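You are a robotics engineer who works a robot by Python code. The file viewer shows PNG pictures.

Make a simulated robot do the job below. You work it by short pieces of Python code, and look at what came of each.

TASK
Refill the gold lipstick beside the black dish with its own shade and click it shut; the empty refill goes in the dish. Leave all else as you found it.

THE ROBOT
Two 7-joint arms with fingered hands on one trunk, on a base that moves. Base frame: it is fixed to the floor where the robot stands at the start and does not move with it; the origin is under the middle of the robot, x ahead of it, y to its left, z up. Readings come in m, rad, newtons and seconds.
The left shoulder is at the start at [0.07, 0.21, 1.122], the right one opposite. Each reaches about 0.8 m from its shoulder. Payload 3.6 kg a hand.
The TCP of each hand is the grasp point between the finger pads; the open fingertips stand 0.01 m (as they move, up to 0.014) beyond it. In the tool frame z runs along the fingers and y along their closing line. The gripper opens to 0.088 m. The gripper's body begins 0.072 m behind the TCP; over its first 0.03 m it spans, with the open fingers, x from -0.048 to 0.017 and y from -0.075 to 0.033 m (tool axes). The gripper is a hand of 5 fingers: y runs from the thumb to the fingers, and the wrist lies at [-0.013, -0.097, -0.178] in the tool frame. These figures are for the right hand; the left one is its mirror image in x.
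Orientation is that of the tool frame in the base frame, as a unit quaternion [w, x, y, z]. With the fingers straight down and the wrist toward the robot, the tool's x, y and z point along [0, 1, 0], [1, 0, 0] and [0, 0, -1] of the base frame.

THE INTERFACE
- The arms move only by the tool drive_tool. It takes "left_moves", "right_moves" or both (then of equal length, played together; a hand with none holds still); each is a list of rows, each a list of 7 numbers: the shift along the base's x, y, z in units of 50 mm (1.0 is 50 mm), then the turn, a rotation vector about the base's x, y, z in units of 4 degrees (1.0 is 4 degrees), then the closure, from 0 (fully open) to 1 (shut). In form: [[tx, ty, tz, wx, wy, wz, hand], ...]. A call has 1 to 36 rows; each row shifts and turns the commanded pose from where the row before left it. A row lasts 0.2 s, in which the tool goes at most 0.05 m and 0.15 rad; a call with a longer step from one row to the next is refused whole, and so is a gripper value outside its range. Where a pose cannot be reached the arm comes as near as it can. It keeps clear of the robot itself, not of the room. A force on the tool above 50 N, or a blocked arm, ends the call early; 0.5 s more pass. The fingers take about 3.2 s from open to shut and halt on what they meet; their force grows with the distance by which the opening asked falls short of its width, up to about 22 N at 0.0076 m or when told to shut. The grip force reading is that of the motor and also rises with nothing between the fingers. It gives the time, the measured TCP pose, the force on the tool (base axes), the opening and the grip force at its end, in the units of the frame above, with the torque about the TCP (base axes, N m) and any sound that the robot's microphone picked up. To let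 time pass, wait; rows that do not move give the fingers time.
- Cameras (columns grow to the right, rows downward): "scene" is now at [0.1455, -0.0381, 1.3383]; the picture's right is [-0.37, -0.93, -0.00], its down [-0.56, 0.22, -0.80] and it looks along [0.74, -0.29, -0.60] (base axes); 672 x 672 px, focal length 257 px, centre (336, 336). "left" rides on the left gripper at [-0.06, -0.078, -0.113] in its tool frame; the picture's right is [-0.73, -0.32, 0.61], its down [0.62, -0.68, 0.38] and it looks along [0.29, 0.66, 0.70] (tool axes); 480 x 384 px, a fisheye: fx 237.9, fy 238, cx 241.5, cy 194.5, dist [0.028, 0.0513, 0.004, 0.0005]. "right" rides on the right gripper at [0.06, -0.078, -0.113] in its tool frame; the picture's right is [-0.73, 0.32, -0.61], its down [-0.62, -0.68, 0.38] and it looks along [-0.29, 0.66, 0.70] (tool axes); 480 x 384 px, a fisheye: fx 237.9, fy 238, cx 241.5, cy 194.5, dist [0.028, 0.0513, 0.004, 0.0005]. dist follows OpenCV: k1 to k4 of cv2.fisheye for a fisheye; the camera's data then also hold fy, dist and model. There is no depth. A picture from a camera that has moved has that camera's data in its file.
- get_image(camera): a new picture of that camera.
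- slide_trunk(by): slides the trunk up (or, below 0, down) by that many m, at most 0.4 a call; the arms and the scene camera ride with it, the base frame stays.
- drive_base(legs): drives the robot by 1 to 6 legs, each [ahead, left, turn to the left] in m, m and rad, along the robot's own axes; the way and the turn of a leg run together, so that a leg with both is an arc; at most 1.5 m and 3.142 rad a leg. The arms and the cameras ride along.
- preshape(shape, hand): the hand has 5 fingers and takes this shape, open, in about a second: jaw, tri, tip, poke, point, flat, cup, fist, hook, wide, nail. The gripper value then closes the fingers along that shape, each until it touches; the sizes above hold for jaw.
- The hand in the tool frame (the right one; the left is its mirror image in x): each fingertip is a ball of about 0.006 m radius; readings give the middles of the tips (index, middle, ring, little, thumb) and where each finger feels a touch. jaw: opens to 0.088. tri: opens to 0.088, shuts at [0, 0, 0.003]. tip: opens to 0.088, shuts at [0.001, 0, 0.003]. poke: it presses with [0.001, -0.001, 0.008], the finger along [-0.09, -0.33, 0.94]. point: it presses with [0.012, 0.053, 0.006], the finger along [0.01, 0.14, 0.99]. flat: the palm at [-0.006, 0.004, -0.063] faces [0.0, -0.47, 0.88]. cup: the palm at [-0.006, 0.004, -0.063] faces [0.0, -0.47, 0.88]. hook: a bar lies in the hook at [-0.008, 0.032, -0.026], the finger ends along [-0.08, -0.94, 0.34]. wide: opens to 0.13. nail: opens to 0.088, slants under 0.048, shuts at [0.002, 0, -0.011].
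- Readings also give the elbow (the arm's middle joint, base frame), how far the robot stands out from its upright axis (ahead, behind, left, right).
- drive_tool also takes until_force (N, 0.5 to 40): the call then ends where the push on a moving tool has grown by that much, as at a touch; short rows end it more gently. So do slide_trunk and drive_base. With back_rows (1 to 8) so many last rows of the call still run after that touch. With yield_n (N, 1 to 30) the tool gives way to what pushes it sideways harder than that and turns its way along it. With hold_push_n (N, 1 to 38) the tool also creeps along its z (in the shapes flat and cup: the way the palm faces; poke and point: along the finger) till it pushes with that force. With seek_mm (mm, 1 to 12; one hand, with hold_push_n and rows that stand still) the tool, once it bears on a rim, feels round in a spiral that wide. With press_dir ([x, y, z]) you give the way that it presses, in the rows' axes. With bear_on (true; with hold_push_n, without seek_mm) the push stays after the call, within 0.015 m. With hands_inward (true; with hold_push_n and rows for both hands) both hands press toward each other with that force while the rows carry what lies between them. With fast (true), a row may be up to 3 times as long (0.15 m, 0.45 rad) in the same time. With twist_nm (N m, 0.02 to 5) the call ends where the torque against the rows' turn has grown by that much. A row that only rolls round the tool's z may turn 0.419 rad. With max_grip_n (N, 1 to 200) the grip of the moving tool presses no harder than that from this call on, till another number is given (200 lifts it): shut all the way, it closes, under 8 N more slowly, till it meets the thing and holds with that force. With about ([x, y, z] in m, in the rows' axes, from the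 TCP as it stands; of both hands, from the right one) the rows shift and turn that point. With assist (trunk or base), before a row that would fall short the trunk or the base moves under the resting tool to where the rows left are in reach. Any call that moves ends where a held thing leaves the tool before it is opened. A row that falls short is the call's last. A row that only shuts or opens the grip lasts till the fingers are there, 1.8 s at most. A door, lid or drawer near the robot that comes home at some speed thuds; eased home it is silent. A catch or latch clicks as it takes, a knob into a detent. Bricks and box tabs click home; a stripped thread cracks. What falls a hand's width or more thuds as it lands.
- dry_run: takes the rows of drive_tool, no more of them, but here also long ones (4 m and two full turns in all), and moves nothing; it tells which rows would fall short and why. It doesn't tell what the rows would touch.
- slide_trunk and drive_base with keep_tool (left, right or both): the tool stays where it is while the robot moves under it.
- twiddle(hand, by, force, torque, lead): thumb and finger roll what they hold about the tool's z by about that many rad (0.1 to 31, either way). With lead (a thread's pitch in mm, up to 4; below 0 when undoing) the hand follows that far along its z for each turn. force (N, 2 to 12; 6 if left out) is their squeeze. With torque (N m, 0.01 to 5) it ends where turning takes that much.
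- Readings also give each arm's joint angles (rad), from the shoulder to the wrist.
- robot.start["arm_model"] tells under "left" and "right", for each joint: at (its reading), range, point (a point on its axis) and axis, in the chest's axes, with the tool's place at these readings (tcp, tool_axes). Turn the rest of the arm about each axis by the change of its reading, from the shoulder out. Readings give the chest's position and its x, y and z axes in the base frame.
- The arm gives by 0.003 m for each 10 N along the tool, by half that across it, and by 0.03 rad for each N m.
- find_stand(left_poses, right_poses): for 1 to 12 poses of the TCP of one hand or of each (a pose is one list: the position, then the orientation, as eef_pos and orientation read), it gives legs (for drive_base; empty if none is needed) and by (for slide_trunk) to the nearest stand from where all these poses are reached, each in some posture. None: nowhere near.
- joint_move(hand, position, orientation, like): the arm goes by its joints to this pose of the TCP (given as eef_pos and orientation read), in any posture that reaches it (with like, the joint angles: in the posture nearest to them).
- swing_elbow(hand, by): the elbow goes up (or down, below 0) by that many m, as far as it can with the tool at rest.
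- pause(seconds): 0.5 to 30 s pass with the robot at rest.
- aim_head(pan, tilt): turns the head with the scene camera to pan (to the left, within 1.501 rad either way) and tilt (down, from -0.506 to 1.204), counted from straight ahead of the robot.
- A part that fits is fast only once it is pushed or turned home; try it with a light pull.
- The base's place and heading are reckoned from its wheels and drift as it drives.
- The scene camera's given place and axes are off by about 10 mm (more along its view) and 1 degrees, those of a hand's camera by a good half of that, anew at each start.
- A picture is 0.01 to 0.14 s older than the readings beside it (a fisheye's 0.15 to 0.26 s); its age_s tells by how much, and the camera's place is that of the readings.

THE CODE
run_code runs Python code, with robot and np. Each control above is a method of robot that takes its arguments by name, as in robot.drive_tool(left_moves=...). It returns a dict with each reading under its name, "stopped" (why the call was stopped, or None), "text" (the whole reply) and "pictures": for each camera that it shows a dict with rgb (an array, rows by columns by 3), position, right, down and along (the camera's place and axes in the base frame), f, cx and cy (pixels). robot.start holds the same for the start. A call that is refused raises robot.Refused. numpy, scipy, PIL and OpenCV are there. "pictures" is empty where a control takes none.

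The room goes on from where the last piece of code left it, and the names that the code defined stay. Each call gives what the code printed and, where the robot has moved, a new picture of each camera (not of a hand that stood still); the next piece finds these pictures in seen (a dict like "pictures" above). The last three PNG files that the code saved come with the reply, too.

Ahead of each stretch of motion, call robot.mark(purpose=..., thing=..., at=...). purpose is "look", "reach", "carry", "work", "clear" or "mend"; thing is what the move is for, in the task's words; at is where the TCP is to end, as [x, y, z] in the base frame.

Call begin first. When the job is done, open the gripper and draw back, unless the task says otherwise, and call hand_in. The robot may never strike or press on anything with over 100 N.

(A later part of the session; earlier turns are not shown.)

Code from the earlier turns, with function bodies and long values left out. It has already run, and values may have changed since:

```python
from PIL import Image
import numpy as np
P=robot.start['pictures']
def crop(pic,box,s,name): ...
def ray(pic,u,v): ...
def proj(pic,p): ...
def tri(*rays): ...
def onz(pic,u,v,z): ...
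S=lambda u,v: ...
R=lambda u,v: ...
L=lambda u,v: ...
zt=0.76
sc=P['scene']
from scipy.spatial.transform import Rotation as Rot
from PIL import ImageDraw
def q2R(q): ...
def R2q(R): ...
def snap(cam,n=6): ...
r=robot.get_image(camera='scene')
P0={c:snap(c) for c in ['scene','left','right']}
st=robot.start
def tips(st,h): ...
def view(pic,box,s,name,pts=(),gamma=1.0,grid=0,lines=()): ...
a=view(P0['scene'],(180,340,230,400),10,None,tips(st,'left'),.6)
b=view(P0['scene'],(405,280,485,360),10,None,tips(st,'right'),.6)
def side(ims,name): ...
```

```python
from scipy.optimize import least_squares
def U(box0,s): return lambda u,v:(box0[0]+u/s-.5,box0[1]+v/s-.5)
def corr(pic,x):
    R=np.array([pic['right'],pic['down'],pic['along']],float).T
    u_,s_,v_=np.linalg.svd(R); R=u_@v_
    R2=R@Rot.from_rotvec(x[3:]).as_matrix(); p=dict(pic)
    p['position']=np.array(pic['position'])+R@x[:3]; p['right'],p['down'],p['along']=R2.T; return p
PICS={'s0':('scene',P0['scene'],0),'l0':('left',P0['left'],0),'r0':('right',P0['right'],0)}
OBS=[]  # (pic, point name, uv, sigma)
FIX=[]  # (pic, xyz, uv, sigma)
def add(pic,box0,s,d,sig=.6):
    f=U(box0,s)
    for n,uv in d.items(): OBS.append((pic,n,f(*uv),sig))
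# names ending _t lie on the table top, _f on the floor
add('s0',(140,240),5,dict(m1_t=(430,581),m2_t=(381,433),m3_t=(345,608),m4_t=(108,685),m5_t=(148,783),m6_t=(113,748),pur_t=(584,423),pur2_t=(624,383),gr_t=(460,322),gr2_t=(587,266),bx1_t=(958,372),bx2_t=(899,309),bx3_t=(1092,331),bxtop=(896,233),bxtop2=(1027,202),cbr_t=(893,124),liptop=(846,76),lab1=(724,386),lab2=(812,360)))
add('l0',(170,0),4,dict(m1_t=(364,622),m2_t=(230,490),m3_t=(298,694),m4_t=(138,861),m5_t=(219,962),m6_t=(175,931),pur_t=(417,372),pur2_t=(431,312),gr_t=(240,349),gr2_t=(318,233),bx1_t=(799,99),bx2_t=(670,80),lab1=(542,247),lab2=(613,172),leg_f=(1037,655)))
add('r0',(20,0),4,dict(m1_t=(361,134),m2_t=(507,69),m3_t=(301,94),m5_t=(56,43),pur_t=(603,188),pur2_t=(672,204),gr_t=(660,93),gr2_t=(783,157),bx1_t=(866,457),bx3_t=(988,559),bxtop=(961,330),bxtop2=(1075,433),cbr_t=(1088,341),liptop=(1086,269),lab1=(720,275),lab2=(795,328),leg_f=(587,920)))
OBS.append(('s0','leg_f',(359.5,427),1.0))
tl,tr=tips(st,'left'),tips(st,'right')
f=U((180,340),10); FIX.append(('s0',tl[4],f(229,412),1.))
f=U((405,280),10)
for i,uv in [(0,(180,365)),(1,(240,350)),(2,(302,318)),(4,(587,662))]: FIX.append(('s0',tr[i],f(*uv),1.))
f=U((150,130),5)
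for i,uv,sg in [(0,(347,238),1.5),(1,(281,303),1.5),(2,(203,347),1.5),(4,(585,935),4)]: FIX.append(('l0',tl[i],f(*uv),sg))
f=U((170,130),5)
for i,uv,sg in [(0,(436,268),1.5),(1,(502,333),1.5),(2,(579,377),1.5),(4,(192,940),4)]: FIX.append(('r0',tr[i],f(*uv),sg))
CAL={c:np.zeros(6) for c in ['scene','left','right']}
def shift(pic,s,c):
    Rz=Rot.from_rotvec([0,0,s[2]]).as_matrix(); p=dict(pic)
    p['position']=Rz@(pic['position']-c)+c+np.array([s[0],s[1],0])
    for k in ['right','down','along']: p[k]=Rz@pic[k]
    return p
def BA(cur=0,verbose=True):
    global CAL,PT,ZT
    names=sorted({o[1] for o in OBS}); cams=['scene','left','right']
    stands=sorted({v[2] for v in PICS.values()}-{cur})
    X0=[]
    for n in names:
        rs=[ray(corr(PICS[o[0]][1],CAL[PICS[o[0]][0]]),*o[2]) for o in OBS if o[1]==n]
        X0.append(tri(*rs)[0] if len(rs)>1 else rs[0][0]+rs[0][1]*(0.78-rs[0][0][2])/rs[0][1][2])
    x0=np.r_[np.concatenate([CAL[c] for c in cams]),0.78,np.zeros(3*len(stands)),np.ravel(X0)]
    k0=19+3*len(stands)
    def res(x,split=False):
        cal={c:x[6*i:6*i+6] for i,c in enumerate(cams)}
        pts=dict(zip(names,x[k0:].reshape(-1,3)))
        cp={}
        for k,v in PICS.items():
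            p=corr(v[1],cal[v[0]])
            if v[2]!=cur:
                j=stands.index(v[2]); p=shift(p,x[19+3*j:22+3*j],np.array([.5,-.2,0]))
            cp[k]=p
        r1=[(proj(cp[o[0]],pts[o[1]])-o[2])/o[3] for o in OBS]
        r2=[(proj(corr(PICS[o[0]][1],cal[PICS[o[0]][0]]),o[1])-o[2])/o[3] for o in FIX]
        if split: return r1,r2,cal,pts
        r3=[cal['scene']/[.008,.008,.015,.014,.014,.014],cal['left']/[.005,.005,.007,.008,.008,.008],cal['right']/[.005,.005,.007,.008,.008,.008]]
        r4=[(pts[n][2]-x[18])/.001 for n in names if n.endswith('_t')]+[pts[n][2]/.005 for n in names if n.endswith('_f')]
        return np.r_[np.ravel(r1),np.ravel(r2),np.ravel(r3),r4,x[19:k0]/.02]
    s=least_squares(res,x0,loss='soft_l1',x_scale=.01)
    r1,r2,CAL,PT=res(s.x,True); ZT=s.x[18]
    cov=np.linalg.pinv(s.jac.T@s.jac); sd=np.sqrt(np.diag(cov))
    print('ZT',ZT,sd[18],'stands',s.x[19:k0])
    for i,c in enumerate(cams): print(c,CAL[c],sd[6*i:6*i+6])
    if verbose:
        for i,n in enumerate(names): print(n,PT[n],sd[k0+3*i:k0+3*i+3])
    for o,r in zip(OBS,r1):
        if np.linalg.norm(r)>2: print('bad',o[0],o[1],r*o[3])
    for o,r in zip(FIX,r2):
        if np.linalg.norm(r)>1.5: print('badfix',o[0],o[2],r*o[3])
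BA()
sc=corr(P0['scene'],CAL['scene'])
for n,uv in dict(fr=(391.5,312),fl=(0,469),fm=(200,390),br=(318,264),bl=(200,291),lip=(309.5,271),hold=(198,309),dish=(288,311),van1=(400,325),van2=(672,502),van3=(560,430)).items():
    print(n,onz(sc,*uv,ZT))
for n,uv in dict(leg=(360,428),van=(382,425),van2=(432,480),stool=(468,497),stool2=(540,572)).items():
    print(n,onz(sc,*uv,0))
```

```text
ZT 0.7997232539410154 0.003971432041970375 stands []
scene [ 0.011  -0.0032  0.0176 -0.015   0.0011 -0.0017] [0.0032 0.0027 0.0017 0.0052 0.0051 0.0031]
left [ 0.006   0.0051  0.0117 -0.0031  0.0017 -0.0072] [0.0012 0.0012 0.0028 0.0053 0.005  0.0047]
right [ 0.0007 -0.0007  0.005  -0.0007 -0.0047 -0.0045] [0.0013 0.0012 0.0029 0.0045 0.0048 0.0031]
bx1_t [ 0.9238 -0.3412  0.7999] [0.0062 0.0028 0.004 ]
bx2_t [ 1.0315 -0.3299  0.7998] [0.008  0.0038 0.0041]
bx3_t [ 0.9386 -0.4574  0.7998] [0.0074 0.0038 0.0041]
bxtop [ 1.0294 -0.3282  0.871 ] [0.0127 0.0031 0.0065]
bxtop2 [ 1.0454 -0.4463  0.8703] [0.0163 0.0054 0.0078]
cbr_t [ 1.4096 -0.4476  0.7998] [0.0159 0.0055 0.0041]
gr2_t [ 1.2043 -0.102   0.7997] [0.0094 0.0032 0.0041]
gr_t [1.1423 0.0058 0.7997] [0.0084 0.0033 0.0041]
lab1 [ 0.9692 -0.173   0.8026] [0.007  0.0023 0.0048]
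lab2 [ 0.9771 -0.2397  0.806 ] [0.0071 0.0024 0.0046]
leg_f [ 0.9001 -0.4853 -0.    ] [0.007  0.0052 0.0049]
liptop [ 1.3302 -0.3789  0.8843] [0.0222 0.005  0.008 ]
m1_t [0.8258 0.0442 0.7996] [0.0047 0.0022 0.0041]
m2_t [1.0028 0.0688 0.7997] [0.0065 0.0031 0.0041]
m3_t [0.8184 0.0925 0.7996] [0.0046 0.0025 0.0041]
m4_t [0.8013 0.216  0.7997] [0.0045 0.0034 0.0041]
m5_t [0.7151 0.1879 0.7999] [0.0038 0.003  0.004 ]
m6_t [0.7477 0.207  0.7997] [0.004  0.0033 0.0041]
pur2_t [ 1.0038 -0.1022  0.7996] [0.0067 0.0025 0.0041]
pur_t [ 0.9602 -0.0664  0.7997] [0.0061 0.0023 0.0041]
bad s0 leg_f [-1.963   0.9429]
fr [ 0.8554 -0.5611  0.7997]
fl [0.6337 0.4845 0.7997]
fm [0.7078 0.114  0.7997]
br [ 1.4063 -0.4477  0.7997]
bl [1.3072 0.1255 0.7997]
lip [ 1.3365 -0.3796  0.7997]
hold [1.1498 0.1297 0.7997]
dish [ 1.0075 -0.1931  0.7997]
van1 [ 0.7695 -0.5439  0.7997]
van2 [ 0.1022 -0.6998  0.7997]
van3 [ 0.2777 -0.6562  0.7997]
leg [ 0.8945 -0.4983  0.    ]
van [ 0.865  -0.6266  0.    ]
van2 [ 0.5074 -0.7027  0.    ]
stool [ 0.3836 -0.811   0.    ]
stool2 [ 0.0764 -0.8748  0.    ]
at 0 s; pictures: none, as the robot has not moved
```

```python
AM=robot.start['arm_model']
def fk(h,q):
    m=AM[h]; R=np.eye(3); t=np.zeros(3); pts=[]
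    for i in range(7):
        a=np.array(m['axis'][i]); a/=np.linalg.norm(a); p=np.array(m['point'][i])
        pts.append(R@p+t)
        Ri=Rot.from_rotvec(a*(q[i]-m['at'][i])).as_matrix()
        t=t+R@(p-Ri@p); R=R@Ri
    return R@np.array(m['tcp'])+t, R@np.array(m['tool_axes']).T, np.array(pts)
def ik(h,p,R,q0=None,w=.02):
    m=AM[h]; lo,hi=np.array(m['range']).T; q0=np.clip(m['at'] if q0 is None else q0,lo+.021,hi-.021)
    def r(q):
        pp,RR,_=fk(h,q)
        return np.r_[(pp-p)*10,Rot.from_matrix(RR@R.T).as_rotvec()*2,w*(q-q0),w*2*((q-(lo+hi)/2)/((hi-lo)/2))**3]
    s=least_squares(r,q0,bounds=(lo+.02,hi-.02)); pp,RR,pts=fk(h,s.x)
    return s.x,np.linalg.norm(pp-p),np.linalg.norm(Rot.from_matrix(RR@R.T).as_rotvec()),pts
Rz=lambda d:Rot.from_euler('z',d,degrees=True).as_matrix()
Rdown=np.array([[0,1,0],[1,0,0],[0,0,-1.]]).T
def Rtop(yaw): return Rz(yaw)@Rdown
def Rside(yaw,al):
    a=np.radians(al); z=np.array([np.cos(a),0,-np.sin(a)]); x=np.array([np.sin(a),0,np.cos(a)])
    return Rz(yaw)@np.array([x,np.cross(z,x),z]).T
ch=np.array([0,0,1.121])
for n,h,p,R in [('lip%d'%y,'right',(0.718,-0.322,.818),Rside(y,40)) for y in (0,20,40)]+\
  [('wb%d'%y,'right',(0.59,-0.10,.818),Rside(y,40)) for y in (30,50,70,90)]+\
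  [('wf%d'%y,'right',(0.32,0.05,.818),Rside(y,40)) for y in (70,90,110)]+\
  [('wb%d'%y,'left',(0.59,-0.10,z),Rtop(y)) for y in (-20,-40,-60,-80) for z in (.85,.96)]+\
  [('wf%d'%y,'left',(0.32,0.05,z),Rtop(y)) for y in (-40,-60,-80) for z in (.85,.96)]+\
  [('hold%d'%y,'left',(0.70,0.22,z),Rtop(y)) for y in (0,-30,-60,-90) for z in (.85,.93)]:
    q,e,er,pts=ik(h,np.array(p)-ch,R); print(n,h,p[2],q.round(2),round(e,4),round(er,3),'elb',(pts[3]+ch).round(2),'wr',(pts[5]+ch).round(2))
```

```text
lip0 right 0.818 [ 1.25  0.55 -1.69  1.07 -2.8   1.19 -0.25] 0.0001 0.001 elb [ 0.33 -0.34  1.03] wr [ 0.57 -0.23  0.92]
lip20 right 0.818 [ 1.31  0.71 -1.81  1.2  -2.84  0.84 -0.33] 0.0002 0.003 elb [ 0.31 -0.39  1.05] wr [ 0.55 -0.28  0.92]
lip40 right 0.818 [ 0.69  0.59 -0.54  1.15 -2.73  0.61 -1.61] 0.0001 0.001 elb [ 0.25 -0.37  0.93] wr [ 0.55 -0.34  0.92]
wb30 right 0.818 [ 1.51  0.45 -2.16  1.79 -2.84  1.36  0.09] 0.0002 0.002 elb [ 0.35 -0.32  1.09] wr [ 0.42 -0.09  0.92]
wb50 right 0.818 [ 1.82  0.34 -2.55  1.82 -2.84  0.94  0.23] 0.0069 0.105 elb [ 0.36 -0.3   1.17] wr [ 0.43 -0.13  0.94]
wb70 right 0.818 [ 0.41  0.52 -0.57  1.74 -2.65  0.78 -1.84] 0.0001 0.001 elb [ 0.2  -0.35  0.88] wr [ 0.45 -0.2   0.92]
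wb90 right 0.818 [ 0.7   0.71 -0.91  1.53 -1.88  0.55 -2.39] 0.0 0.0 elb [ 0.24 -0.39  0.94] wr [ 0.49 -0.24  0.92]
wf70 right 0.818 [-0.81 -0.38 -0.37  2.35 -2.84  0.71 -2.93] 0.0124 0.133 elb [-0.12 -0.09  0.91] wr [ 0.18 -0.08  0.89]
wf90 right 0.818 [-0.51 -0.18 -0.37  2.37 -2.84  1.09 -2.76] 0.001 0.012 elb [-0.06 -0.14  0.85] wr [ 0.22 -0.1   0.92]
wf110 right 0.818 [ 0.17  0.6  -0.87  2.28 -2.53  0.83 -2.12] 0.0001 0.001 elb [ 0.13 -0.36  0.86] wr [ 0.28 -0.12  0.92]
wb-20 left 0.85 [ 1.48  0.06 -1.76  1.25  0.97 -0.99  1.08] 0.0 0.0 elb [0.37 0.2  1.09] wr [ 0.5  -0.05  1.03]
wb-20 left 0.96 [ 1.74  0.07 -1.77  1.3   1.24 -1.05  1.03] 0.0 0.0 elb [0.37 0.2  1.17] wr [ 0.5  -0.05  1.14]
wb-40 left 0.85 [ 1.42  0.11 -1.65  1.22  1.13 -0.85  0.56] 0.0 0.0 elb [0.37 0.22 1.07] wr [ 0.52 -0.03  1.03]
wb-40 left 0.96 [ 1.65  0.13 -1.64  1.27  1.35 -0.96  0.54] 0.0 0.0 elb [0.37 0.22 1.14] wr [ 0.52 -0.03  1.14]
wb-60 left 0.85 [ 1.35  0.11 -1.52  1.09  1.41 -0.85 -0.08] 0.0001 0.0 elb [0.37 0.22 1.06] wr [ 0.55 -0.01  1.03]
wb-60 left 0.96 [ 1.57  0.13 -1.51  1.15  1.57 -0.98 -0.03] 0.0001 0.001 elb [0.38 0.22 1.12] wr [ 0.55 -0.01  1.14]
wb-80 left 0.85 [ 1.31  0.02 -1.4   0.86  1.67 -1.   -0.71] 0.0001 0.001 elb [0.37 0.19 1.05] wr [ 0.59 -0.    1.03]
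wb-80 left 0.96 [ 1.53  0.06 -1.42  0.93  1.8  -1.11 -0.6 ] 0.0001 0.001 elb [0.38 0.2  1.11] wr [ 0.59 -0.    1.14]
wf-40 left 0.85 [ 1.52  0.73 -1.95  2.49  0.62 -1.12  1.3 ] 0.0128 0.045 elb [0.31 0.4  1.1 ] wr [0.27 0.12 1.03]
wf-40 left 0.96 [ 1.96  0.72 -1.84  2.49  1.23 -1.06  1.2 ] 0.0197 0.097 elb [0.3  0.39 1.21] wr [0.29 0.11 1.15]
wf-60 left 0.85 [ 1.4   0.87 -1.82  2.49  0.76 -0.93  0.78] 0.0005 0.002 elb [0.28 0.43 1.08] wr [0.28 0.14 1.03]
wf-60 left 0.96 [ 1.78  0.87 -1.7   2.49  1.33 -0.96  0.68] 0.0094 0.047 elb [0.28 0.43 1.16] wr [0.3  0.14 1.14]
wf-80 left 0.85 [ 1.38  0.9  -1.75  2.39  1.14 -0.8   0.18] 0.0001 0.0 elb [0.28 0.43 1.08] wr [0.32 0.15 1.03]
wf-80 left 0.96 [ 1.66  0.92 -1.59  2.45  1.54 -0.92  0.17] 0.0001 0.0 elb [0.28 0.44 1.14] wr [0.32 0.15 1.14]
hold0 left 0.85 [ 1.42  0.56 -1.62  1.07  1.11 -0.86  0.7 ] 0.0 0.0 elb [0.34 0.35 1.08] wr [0.6  0.23 1.03]
hold0 left 0.93 [ 1.59  0.59 -1.66  1.13  1.23 -0.97  0.67] 0.0 0.0 elb [0.34 0.36 1.12] wr [0.6  0.23 1.11]
hold-30 left 0.85 [ 1.32  0.54 -1.36  0.87  1.51 -0.86 -0.27] 0.0001 0.001 elb [0.34 0.34 1.06] wr [0.62 0.28 1.03]
hold-30 left 0.93 [ 1.48  0.58 -1.42  0.94  1.57 -0.97 -0.2 ] 0.0001 0.001 elb [0.34 0.35 1.1 ] wr [0.62 0.28 1.11]
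hold-60 left 0.85 [ 1.36  0.26 -1.1   0.23  1.73 -1.19 -1.25] 0.005 0.025 elb [0.37 0.27 1.07] wr [0.65 0.31 1.03]
hold-60 left 0.93 [ 1.5   0.3  -1.22  0.3   1.81 -1.29 -1.14] 0.0017 0.009 elb [0.37 0.28 1.11] wr [0.66 0.31 1.11]
hold-90 left 0.85 [ 1.38  0.25 -1.17  0.2   1.82 -1.38 -1.71] 0.0295 0.149 elb [0.37 0.26 1.08] wr [0.65 0.31 1.03]
hold-90 left 0.93 [ 1.61  0.27 -2.07  0.26  2.69 -1.39 -1.67] 0.0252 0.14 elb [0.37 0.27 1.12] wr [0.66 0.31 1.11]
at 0 s; pictures: none, as the robot has not moved
```

```python
th=0.209-0.004
d=Rot.from_euler('z',-0.004).as_matrix()[:2,:2]@np.array([0.567,-0.2135])
V=np.array([[np.sin(th),-(1-np.cos(th))],[1-np.cos(th),np.sin(th)]])/th
v=np.linalg.solve(V,d); print(v)
end=np.array([0.567,-0.2135,0])+Rz(12)@np.array(st['right_eef_pos'])
robot.mark(purpose='reach',thing='gold lipstick beside the black dish',at=[float(a) for a in end])
r=robot.drive_base(legs=[[float(v[0]),float(v[1]),th]]); print(r['stopped'])
st=robot.aim_head(pan=-0.1,tilt=0.75); print(st['text'])
```

```text
[ 0.542 -0.273]
None
time: 5.1
left_eef_pos: [1.0997, -0.0656, 1.018]
left_orientation: [-0.002, 0.63, 0.776, 0.0]
left_ft_force: [-0.1, -0.2, 0.1]
left_ft_torque: [0.0, -0.01, 0.01]
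left_gripper_width: 0.0875
left_gripper_force: 0.0
left_shape: jaw
left_fingertips: [[-0.0053, 0.0488, 0.0021], [0.0084, 0.0504, 0.0038], [0.0228, 0.049, 0.0001], [0.0358, 0.0478, -0.0165], [-0.0006, -0.0503, 0.0017]]
left_joint angles: [1.819, 0.489, -1.634, 1.796, 1.168, -1.414, 1.351]
left_elbow: [0.8439, 0.168, 1.1906]
right_eef_pos: [1.0667, -0.4945, 1.0583]
right_orientation: [-0.002, 0.632, 0.775, 0.0]
right_ft_force: [0.3, 0.0, -0.1]
right_ft_torque: [0.01, 0.01, -0.01]
right_gripper_width: 0.0878
right_gripper_force: 0.1
right_shape: jaw
right_fingertips: [[0.0043, 0.0489, 0.002], [-0.0084, 0.0503, 0.0029], [-0.0225, 0.0495, -0.0004], [-0.0361, 0.0486, -0.0155], [-0.0005, -0.0498, 0.0014]]
right_joint angles: [0.791, 1.581, -0.377, 2.159, -1.693, 1.372, -2.543]
right_elbow: [0.7661, -0.7065, 1.1365]
trunk travel left (down, up): [-0.658, 0.282]
robot x, y, heading: [0.5721, -0.2184, 0.208]
stands out: [0.615, 0.267, 0.387, 0.583]
chest position: [0.5714, -0.2202, 1.1214]
chest axes: [[0.9792, 0.2029, -0.0024], [-0.2029, 0.9792, 0.0012], [0.0026, -0.0007, 1.0]]
head pan, tilt: [-0.101, 0.749]
at 5 s; pictures: scene, right, left
```

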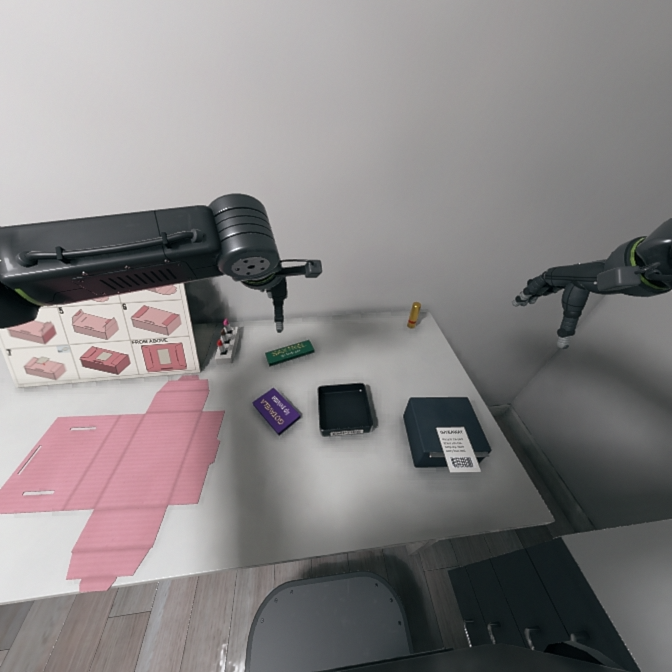

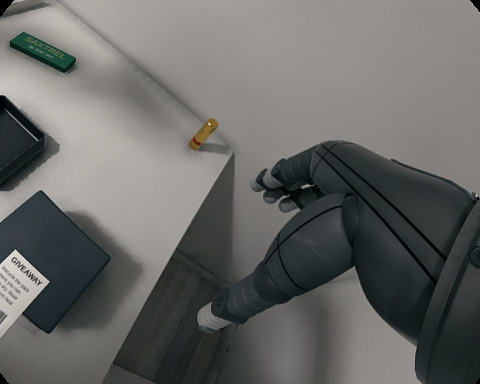

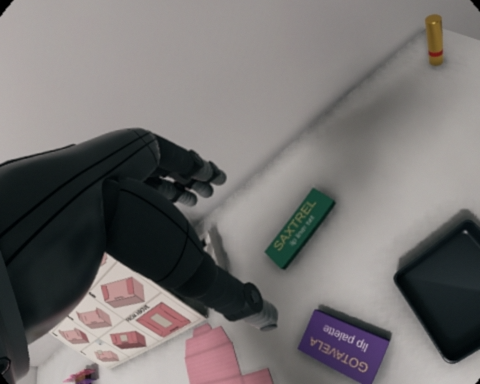

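```python
P1={c:snap(c,10) for c in ['scene','left','right']}
st1=st
side([view(P1['scene'],(400,295,430,335),16,None),view(P1['left'],(415,8,455,72),12,None),view(P1['right'],(182,110,240,160),12,None)],'a.png')
side([view(P1['scene'],(205,310,250,370),14,None),view(P1['scene'],(425,420,490,480),10,None)],'b.png')
view(P1['scene'],(190,280,580,540),3.5,'c.png',gamma=.8)
```

```text
at 5 s; pictures: a.png, b.png, c.png
```

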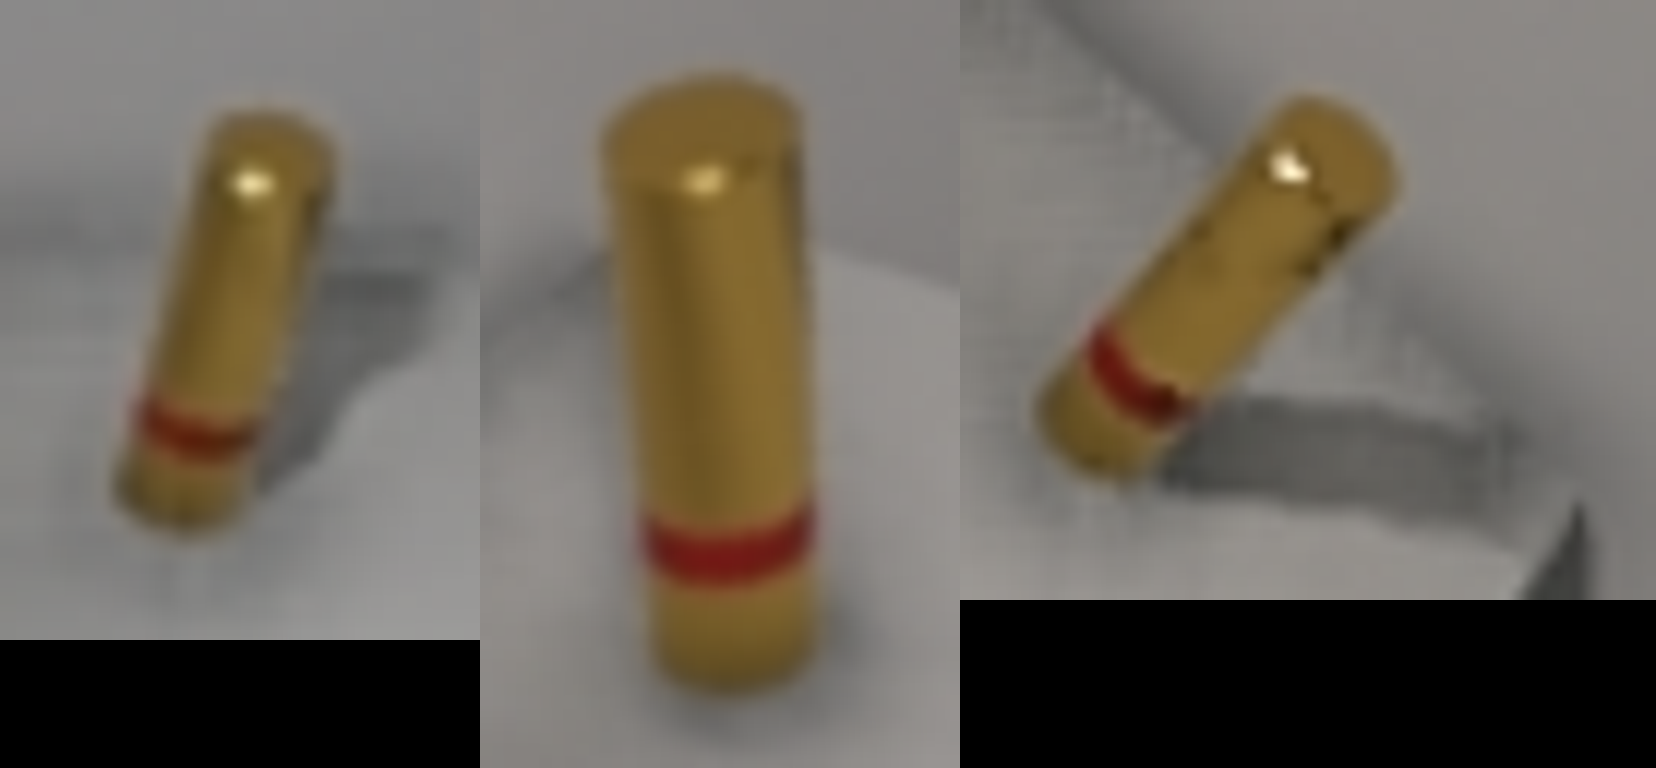

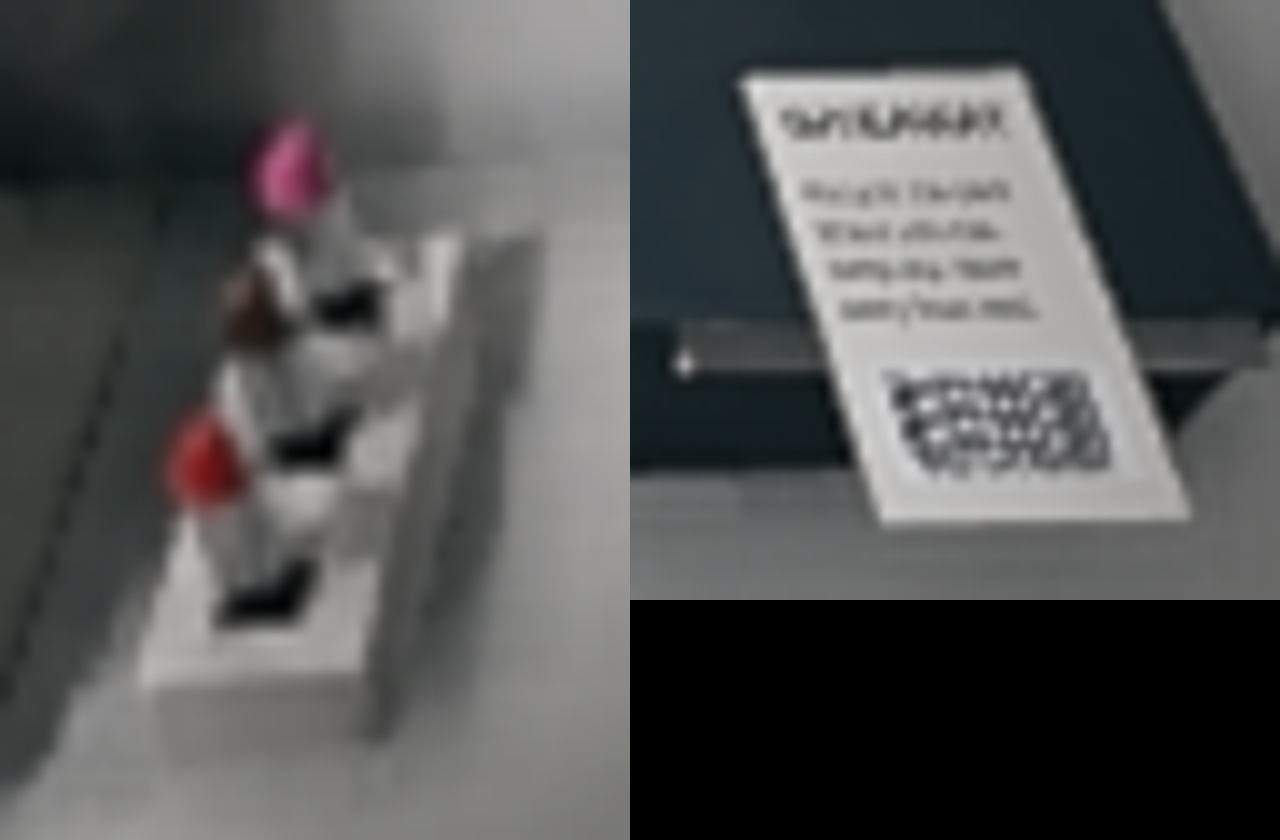

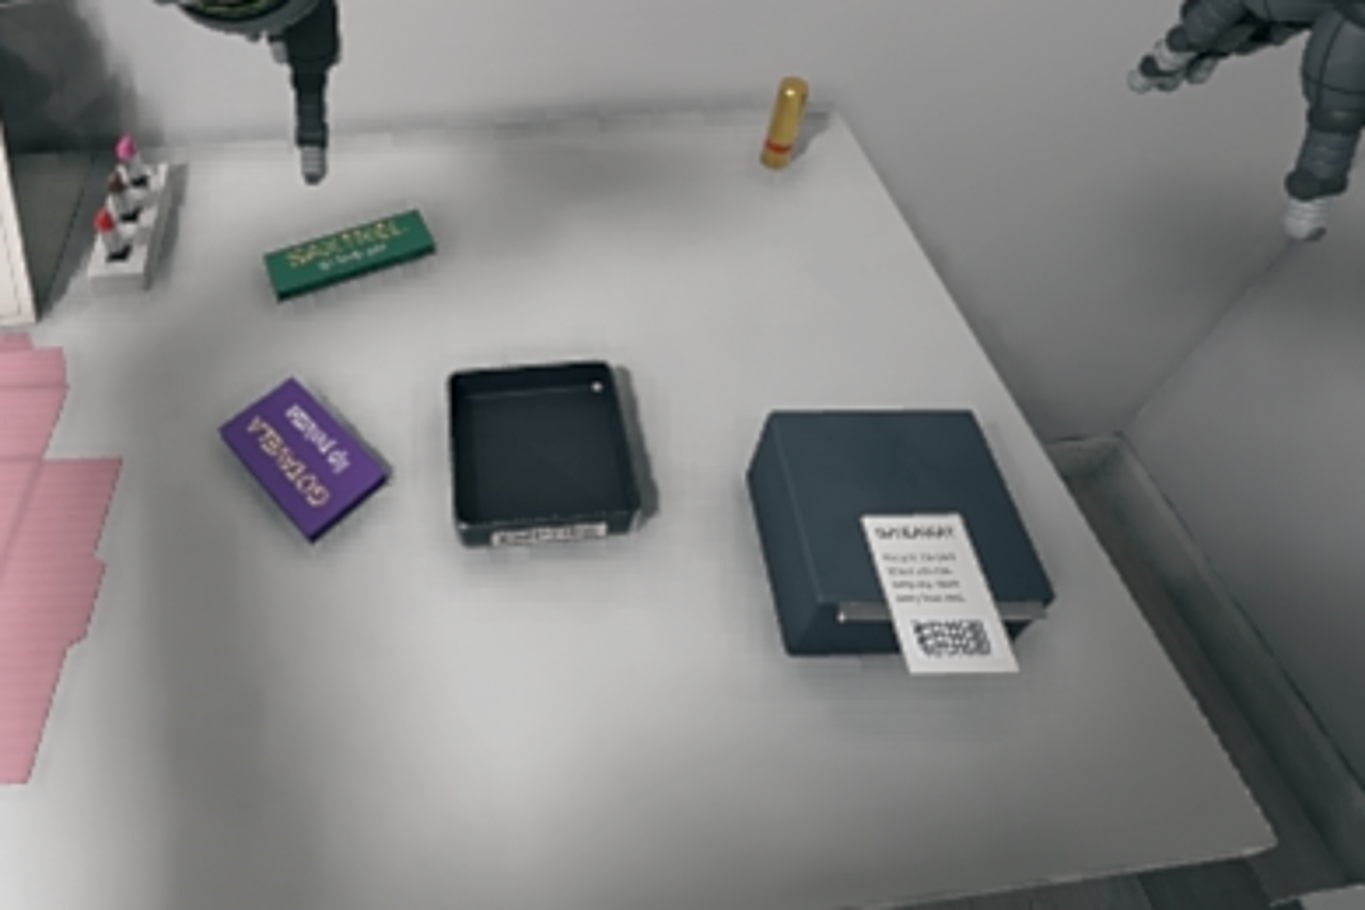

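```python
view(P1['left'],(170,160,480,384),4,'a.png',gamma=.7)
view(P1['right'],(0,0,250,340),4,'b.png',gamma=.7)
view(P1['scene'],(190,300,390,450),7,'c.png',gamma=.8)
```

```text
at 5 s; pictures: a.png, b.png, c.png
```

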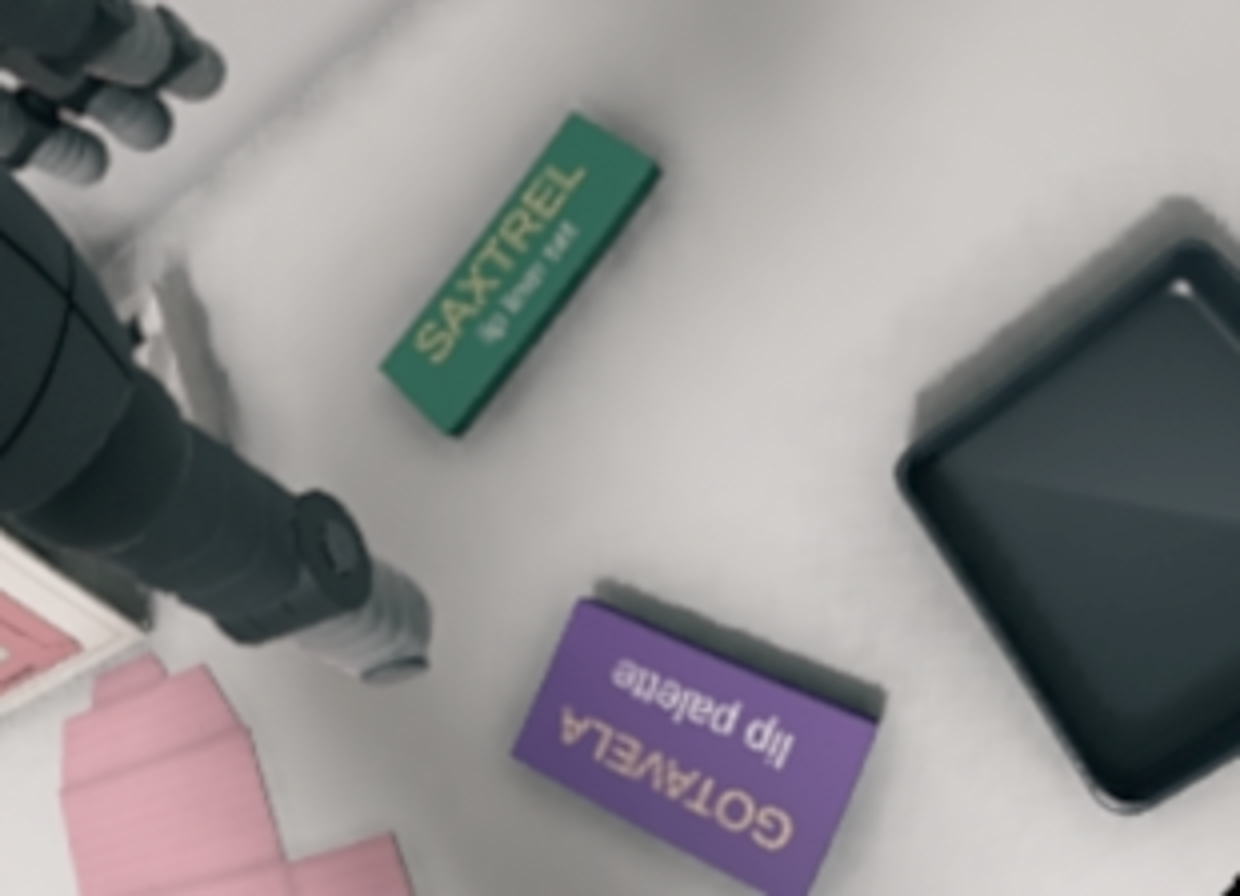

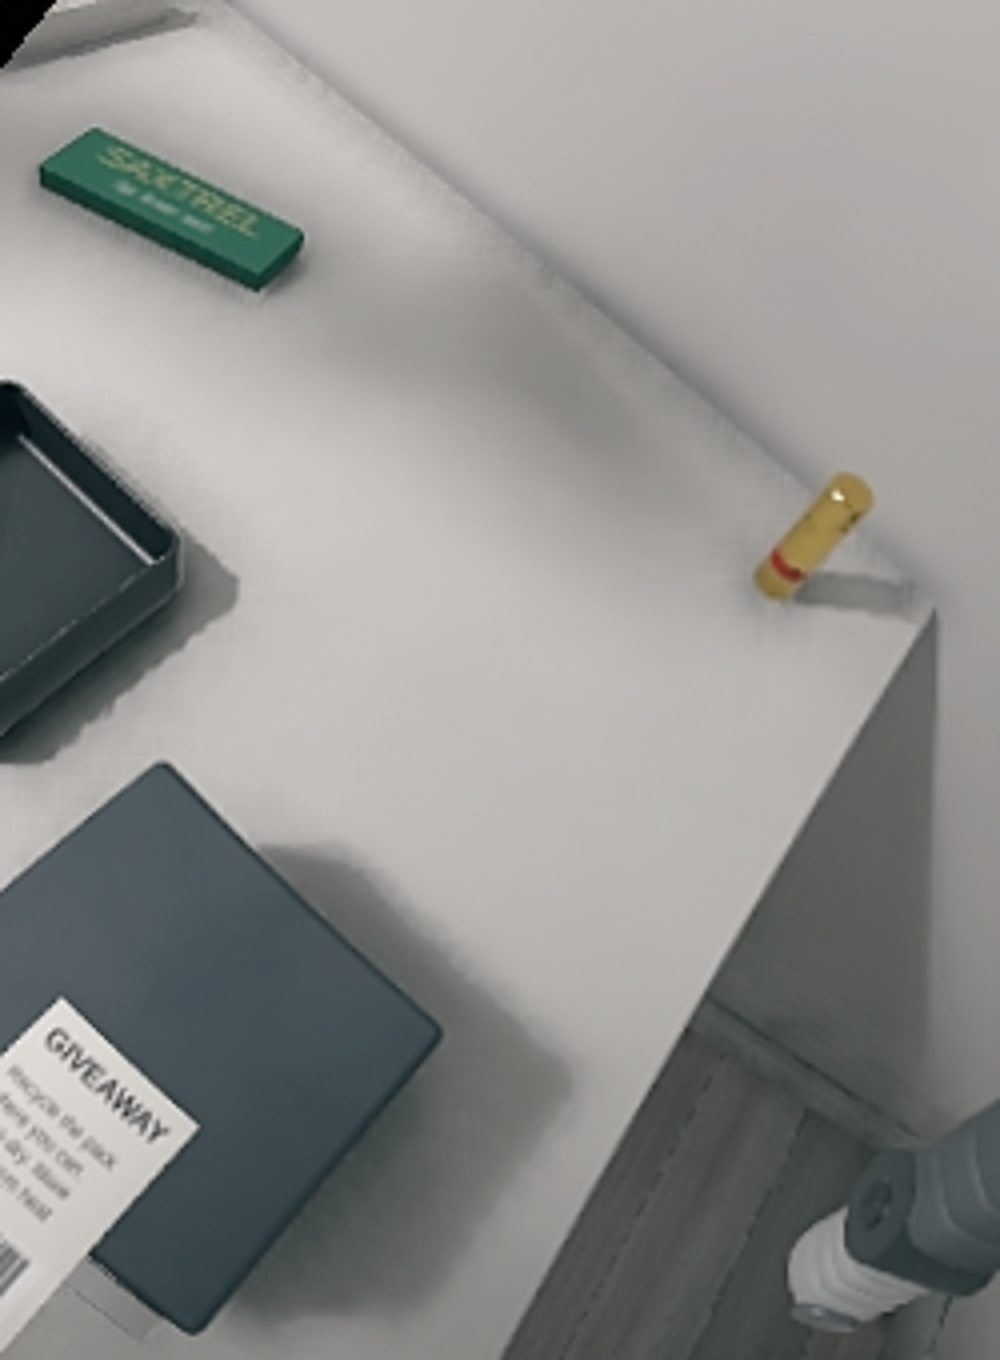

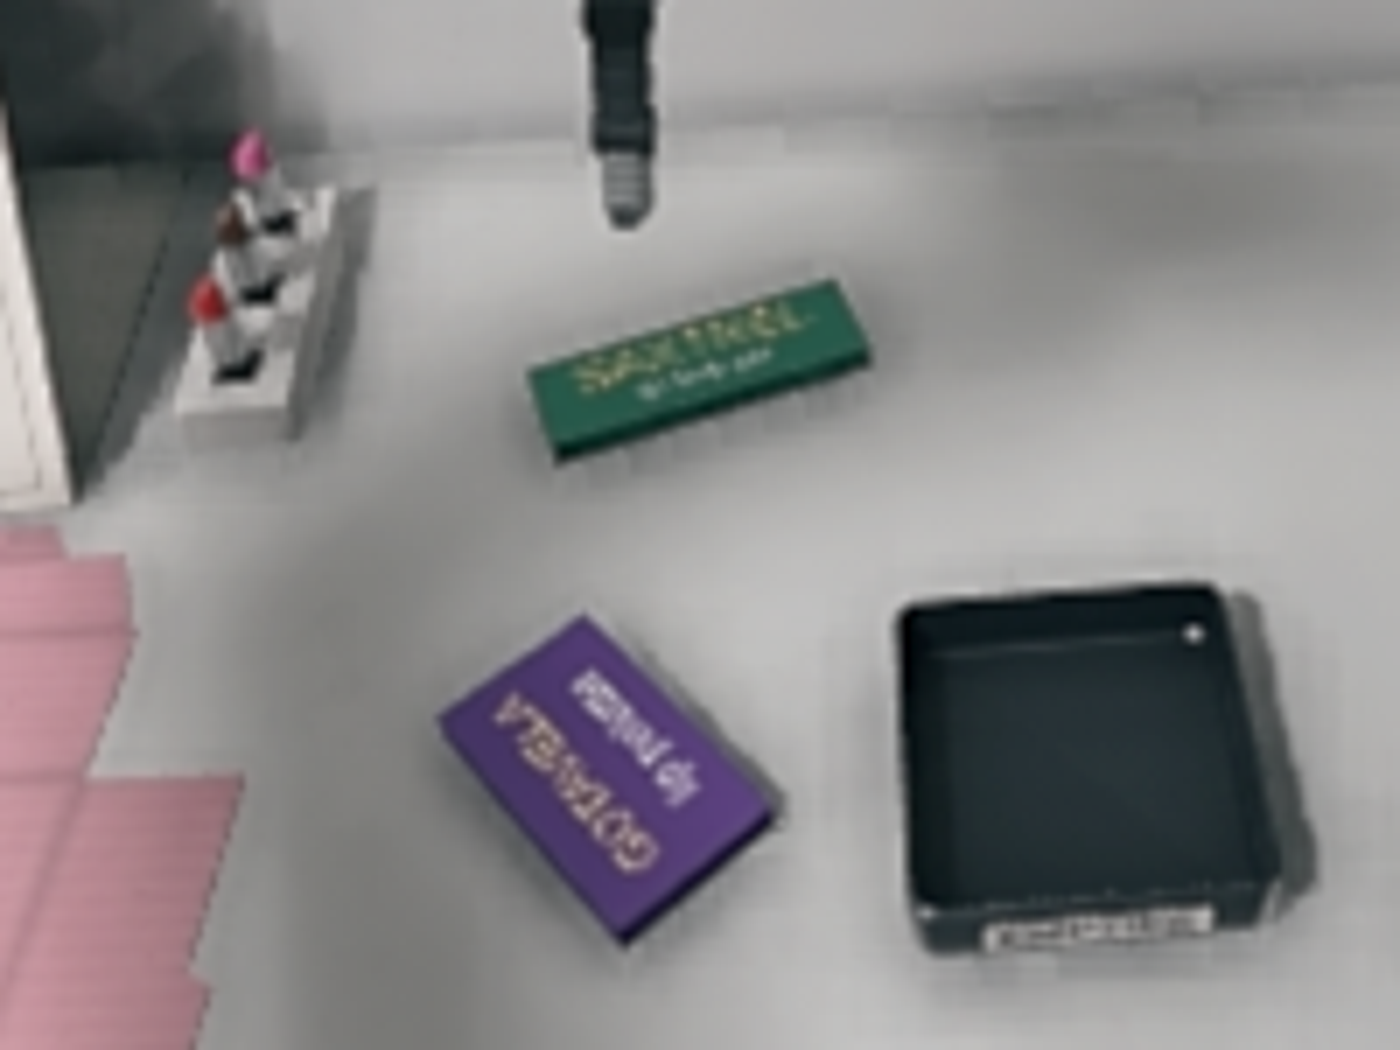

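```python
PICS.update({'s1':('scene',P1['scene'],1),'l1':('left',P1['left'],1),'r1':('right',P1['right'],1)})
add('s1',(190,300),7,dict(gA=(527,372),gB=(834,279),gC=(869,344),gD=(554,446),gr_t=(558,464),gr2_t=(869,363),pA=(584,613),pB=(437,720),pC=(776,803),pur_t=(627,948),m2_t=(245,776),m7_t=(88,777),m8_t=(124,555),card_t=(72,503),lab1=(985,952),lab2=(1213,932)),.5)
add('s1',(190,280),3.5,dict(m1_t=(27,782),bxtop=(770,411),bxtop2=(972,410),bx1_t=(785,654),bx2_t=(747,474),tA=(862,516),tB=(959,513),cbr_t=(838,110)),.5)
add('l1',(170,160),4,dict(gA=(379,367),gB=(574,112),gC=(657,161),gD=(444,430),gr_t=(457,438),gr2_t=(662,173),pA=(579,598),pB=(511,754),pC=(879,724),m2_t=(393,832),m7_t=(286,861),m8_t=(206,664),card_t=(150,629)),.5)
add('r1',(0,0),4,dict(gA=(94,127),gB=(304,231),gC=(260,276),gD=(39,166),gr_t=(41,184),gr2_t=(258,292),bxtop=(163,759),bxtop2=(444,1033),tA=(62,996),tB=(200,1127),cbr_t=(935,604)),.5)
add('s1',(400,295),16,dict(liptop=(270,150)),.4)
add('l1',(415,8),12,dict(liptop=(702-480,132)),.4)
add('r1',(182,110),12,dict(liptop=(1332-960,155)),.4)
tl,tr=tips(st1,'left'),tips(st1,'right')
FIX.append(('s1',tl[4],U((190,300),7)(626,203),1.))
FIX.append(('s1',tr[4],U((190,280),3.5)(1303,222),1.5))
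FIX.append(('s1',tr[0],U((190,280),3.5)(1139,82),1.))
BA(cur=1)
```

```text
ZT 0.8005025524146322 0.002760008691821415 stands [ 0.0042 -0.0053  0.0097]
scene [ 0.009  -0.0031  0.0163 -0.0166  0.0047 -0.0026] [0.0025 0.0013 0.0011 0.0021 0.0041 0.0022]
left [ 0.0051  0.0038  0.0105 -0.0066  0.0059 -0.0059] [0.001  0.0009 0.0021 0.0032 0.0041 0.0025]
right [ 0.0006 -0.0007  0.004  -0.0028 -0.0065 -0.0052] [0.001  0.0011 0.0022 0.0036 0.003  0.0023]
bx1_t [ 0.9245 -0.3407  0.8009] [0.0016 0.0015 0.0029]
bx2_t [ 1.031  -0.3286  0.8007] [0.0022 0.0013 0.0029]
bx3_t [ 0.9406 -0.4576  0.8006] [0.0047 0.0028 0.0029]
bxtop [ 1.0297 -0.3273  0.8734] [0.0017 0.001  0.0026]
bxtop2 [ 1.0433 -0.4441  0.8726] [0.0018 0.0011 0.0027]
card_t [1.0993 0.1733 0.8005] [0.0021 0.0028 0.0029]
cbr_t [ 1.4198 -0.4441  0.8004] [0.0047 0.0022 0.0029]
gA [1.1706 0.0247 0.8118] [0.0023 0.0022 0.0033]
gB [ 1.2317 -0.0825  0.8121] [0.0028 0.0016 0.0033]
gC [ 1.1972 -0.1033  0.811 ] [0.0024 0.0015 0.0032]
gD [1.1366 0.0047 0.811 ] [0.0022 0.002  0.0033]
gr2_t [ 1.1975 -0.1021  0.8004] [0.0023 0.0014 0.0028]
gr_t [1.1359 0.005  0.8007] [0.002  0.0017 0.0028]
lab1 [ 0.9665 -0.1742  0.8045] [0.002  0.0012 0.0033]
lab2 [ 0.9785 -0.2408  0.8061] [0.0021 0.0011 0.0032]
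leg_f [ 0.9013 -0.4871  0.0009] [0.0043 0.0039 0.005 ]
liptop [ 1.3352 -0.3764  0.8812] [0.0031 0.0012 0.0024]
m1_t [0.8249 0.0411 0.8003] [0.0013 0.002  0.0029]
m2_t [1.0008 0.0671 0.8003] [0.0017 0.0019 0.0028]
m3_t [0.8167 0.0893 0.8003] [0.0023 0.0024 0.0029]
m4_t [0.7989 0.2122 0.8004] [0.003  0.0029 0.0029]
m5_t [0.7132 0.1837 0.8006] [0.0026 0.0029 0.0029]
m6_t [0.7457 0.2029 0.8004] [0.0028 0.003  0.0029]
m7_t [0.9947 0.1167 0.8009] [0.0018 0.0023 0.0029]
m8_t [1.0786 0.1434 0.8005] [0.002  0.0027 0.0029]
pA [ 1.0651 -0.0278  0.8119] [0.0018 0.0018 0.0037]
pB [1.0213 0.0092 0.8107] [0.0016 0.0019 0.0034]
pC [ 1.0022 -0.105   0.8135] [0.0014 0.0013 0.0032]
pur2_t [ 1.0023 -0.1031  0.8003] [0.0031 0.0017 0.0029]
pur_t [ 0.9585 -0.0682  0.8005] [0.0017 0.0015 0.0029]
tA [ 0.9686 -0.368   0.8771] [0.0015 0.001  0.0027]
tB [ 0.9744 -0.4183  0.8784] [0.0016 0.0011 0.0028]
bad s0 cbr_t [-0.9965 -1.3383]
bad s0 leg_f [-2.1403  1.0825]
bad s1 cbr_t [-0.2221 -1.2151]
bad r1 cbr_t [-0.3729  1.7208]
badfix l0 (190.1, 198.9) [0.9148 2.3623]
badfix s1 (514.9285714285714, 302.92857142857144) [1.9036 0.3603]
at 5 s; pictures: none, as the robot has not moved
```

```python
def circ(c,r,ax=(0,0,1),n=40):
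    ax=np.array(ax,float);ax/=np.linalg.norm(ax);e1=np.cross(ax,[1,.01,0]);e1/=np.linalg.norm(e1);e2=np.cross(ax,e1)
    return [np.array(c)+r*(np.cos(t)*e1+np.sin(t)*e2) for t in np.linspace(0,2*np.pi,n)]
C1={c:corr(P1[c],CAL[c]) for c in P1}
lx,ly=PT['liptop'][:2]
ls=[circ((lx,ly,z),.012) for z in (ZT,ZT+.018,ZT+.026,.881)]
side([view(C1['scene'],(400,295,430,335),16,None,lines=ls),view(C1['left'],(415,8,455,72),12,None,lines=ls),view(C1['right'],(182,110,240,160),12,None,lines=ls)],'a.png')
f=U((205,310),14)
for n,uv,z in [('fl_b',(160,757),ZT),('fr_b',(368,745),ZT),('fl_t',(140,686),ZT+.02),('fr_t',(360,672),ZT+.02),('br_t',(458,236),ZT+.02),('h1',(270,590),ZT+.02),('h2',(315,438),ZT+.02),('h3',(352,300),ZT+.02),('redtop',(203,415),ZT+.06),('redbase',(212,485),ZT+.045)]:
    print(n,onz(C1['scene'],*f(*uv),z))
f=U((190,300),7)
for uv in [(897,605),(1218,580),(1282,880),(918,912)]: print('dish',onz(C1['scene'],*f(*uv),ZT+.025))
print(tri(ray(C1['scene'],*f(901,608)),ray(C1['left'],*U((170,160),4)(896,472)),ray(C1['right'],*U((0,0),4)(8,381))))
print('card top',tri(ray(corr(P0['scene'],CAL['scene']),151,234),ray(corr(P0['left'],CAL['left']),118,71)))
for uv in [(554,521),(0,603),(300,560)]: print('edge',onz(C1['scene'],*uv,ZT))
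view(C1['scene'],(180,180,672,400),3,'b.png',gamma=.6)
```

```text
fl_b [1.1288 0.1449 0.8005]
fr_b [1.1357 0.1076 0.8005]
fl_t [1.1292 0.1422 0.8205]
fr_t [1.1367 0.1037 0.8205]
br_t [1.2542 0.1309 0.8205]
h1 [1.1545 0.1285 0.8205]
h2 [1.1941 0.1364 0.8205]
h3 [1.2331 0.1449 0.8205]
redtop [1.1604 0.1312 0.8605]
redbase [1.1572 0.1329 0.8455]
dish [ 1.0701 -0.1334  0.8255]
dish [ 1.0911 -0.2382  0.8255]
dish [ 0.9869 -0.2593  0.8255]
dish [ 0.9663 -0.1554  0.8255]
(array([ 1.0664, -0.1351,  0.829 ]), [0.0003844245410746417, 0.0007147336462463856, 0.0003824545254257179])
card top (array([1.2483, 0.2024, 1.0606]), [0.0004401512954315368, 0.00044015129543137615])
edge [ 0.8609 -0.563   0.8005]
edge [0.6822 0.2553 0.8005]
edge [ 0.7693 -0.1514  0.8005]
at 5 s; pictures: a.png, b.png
```

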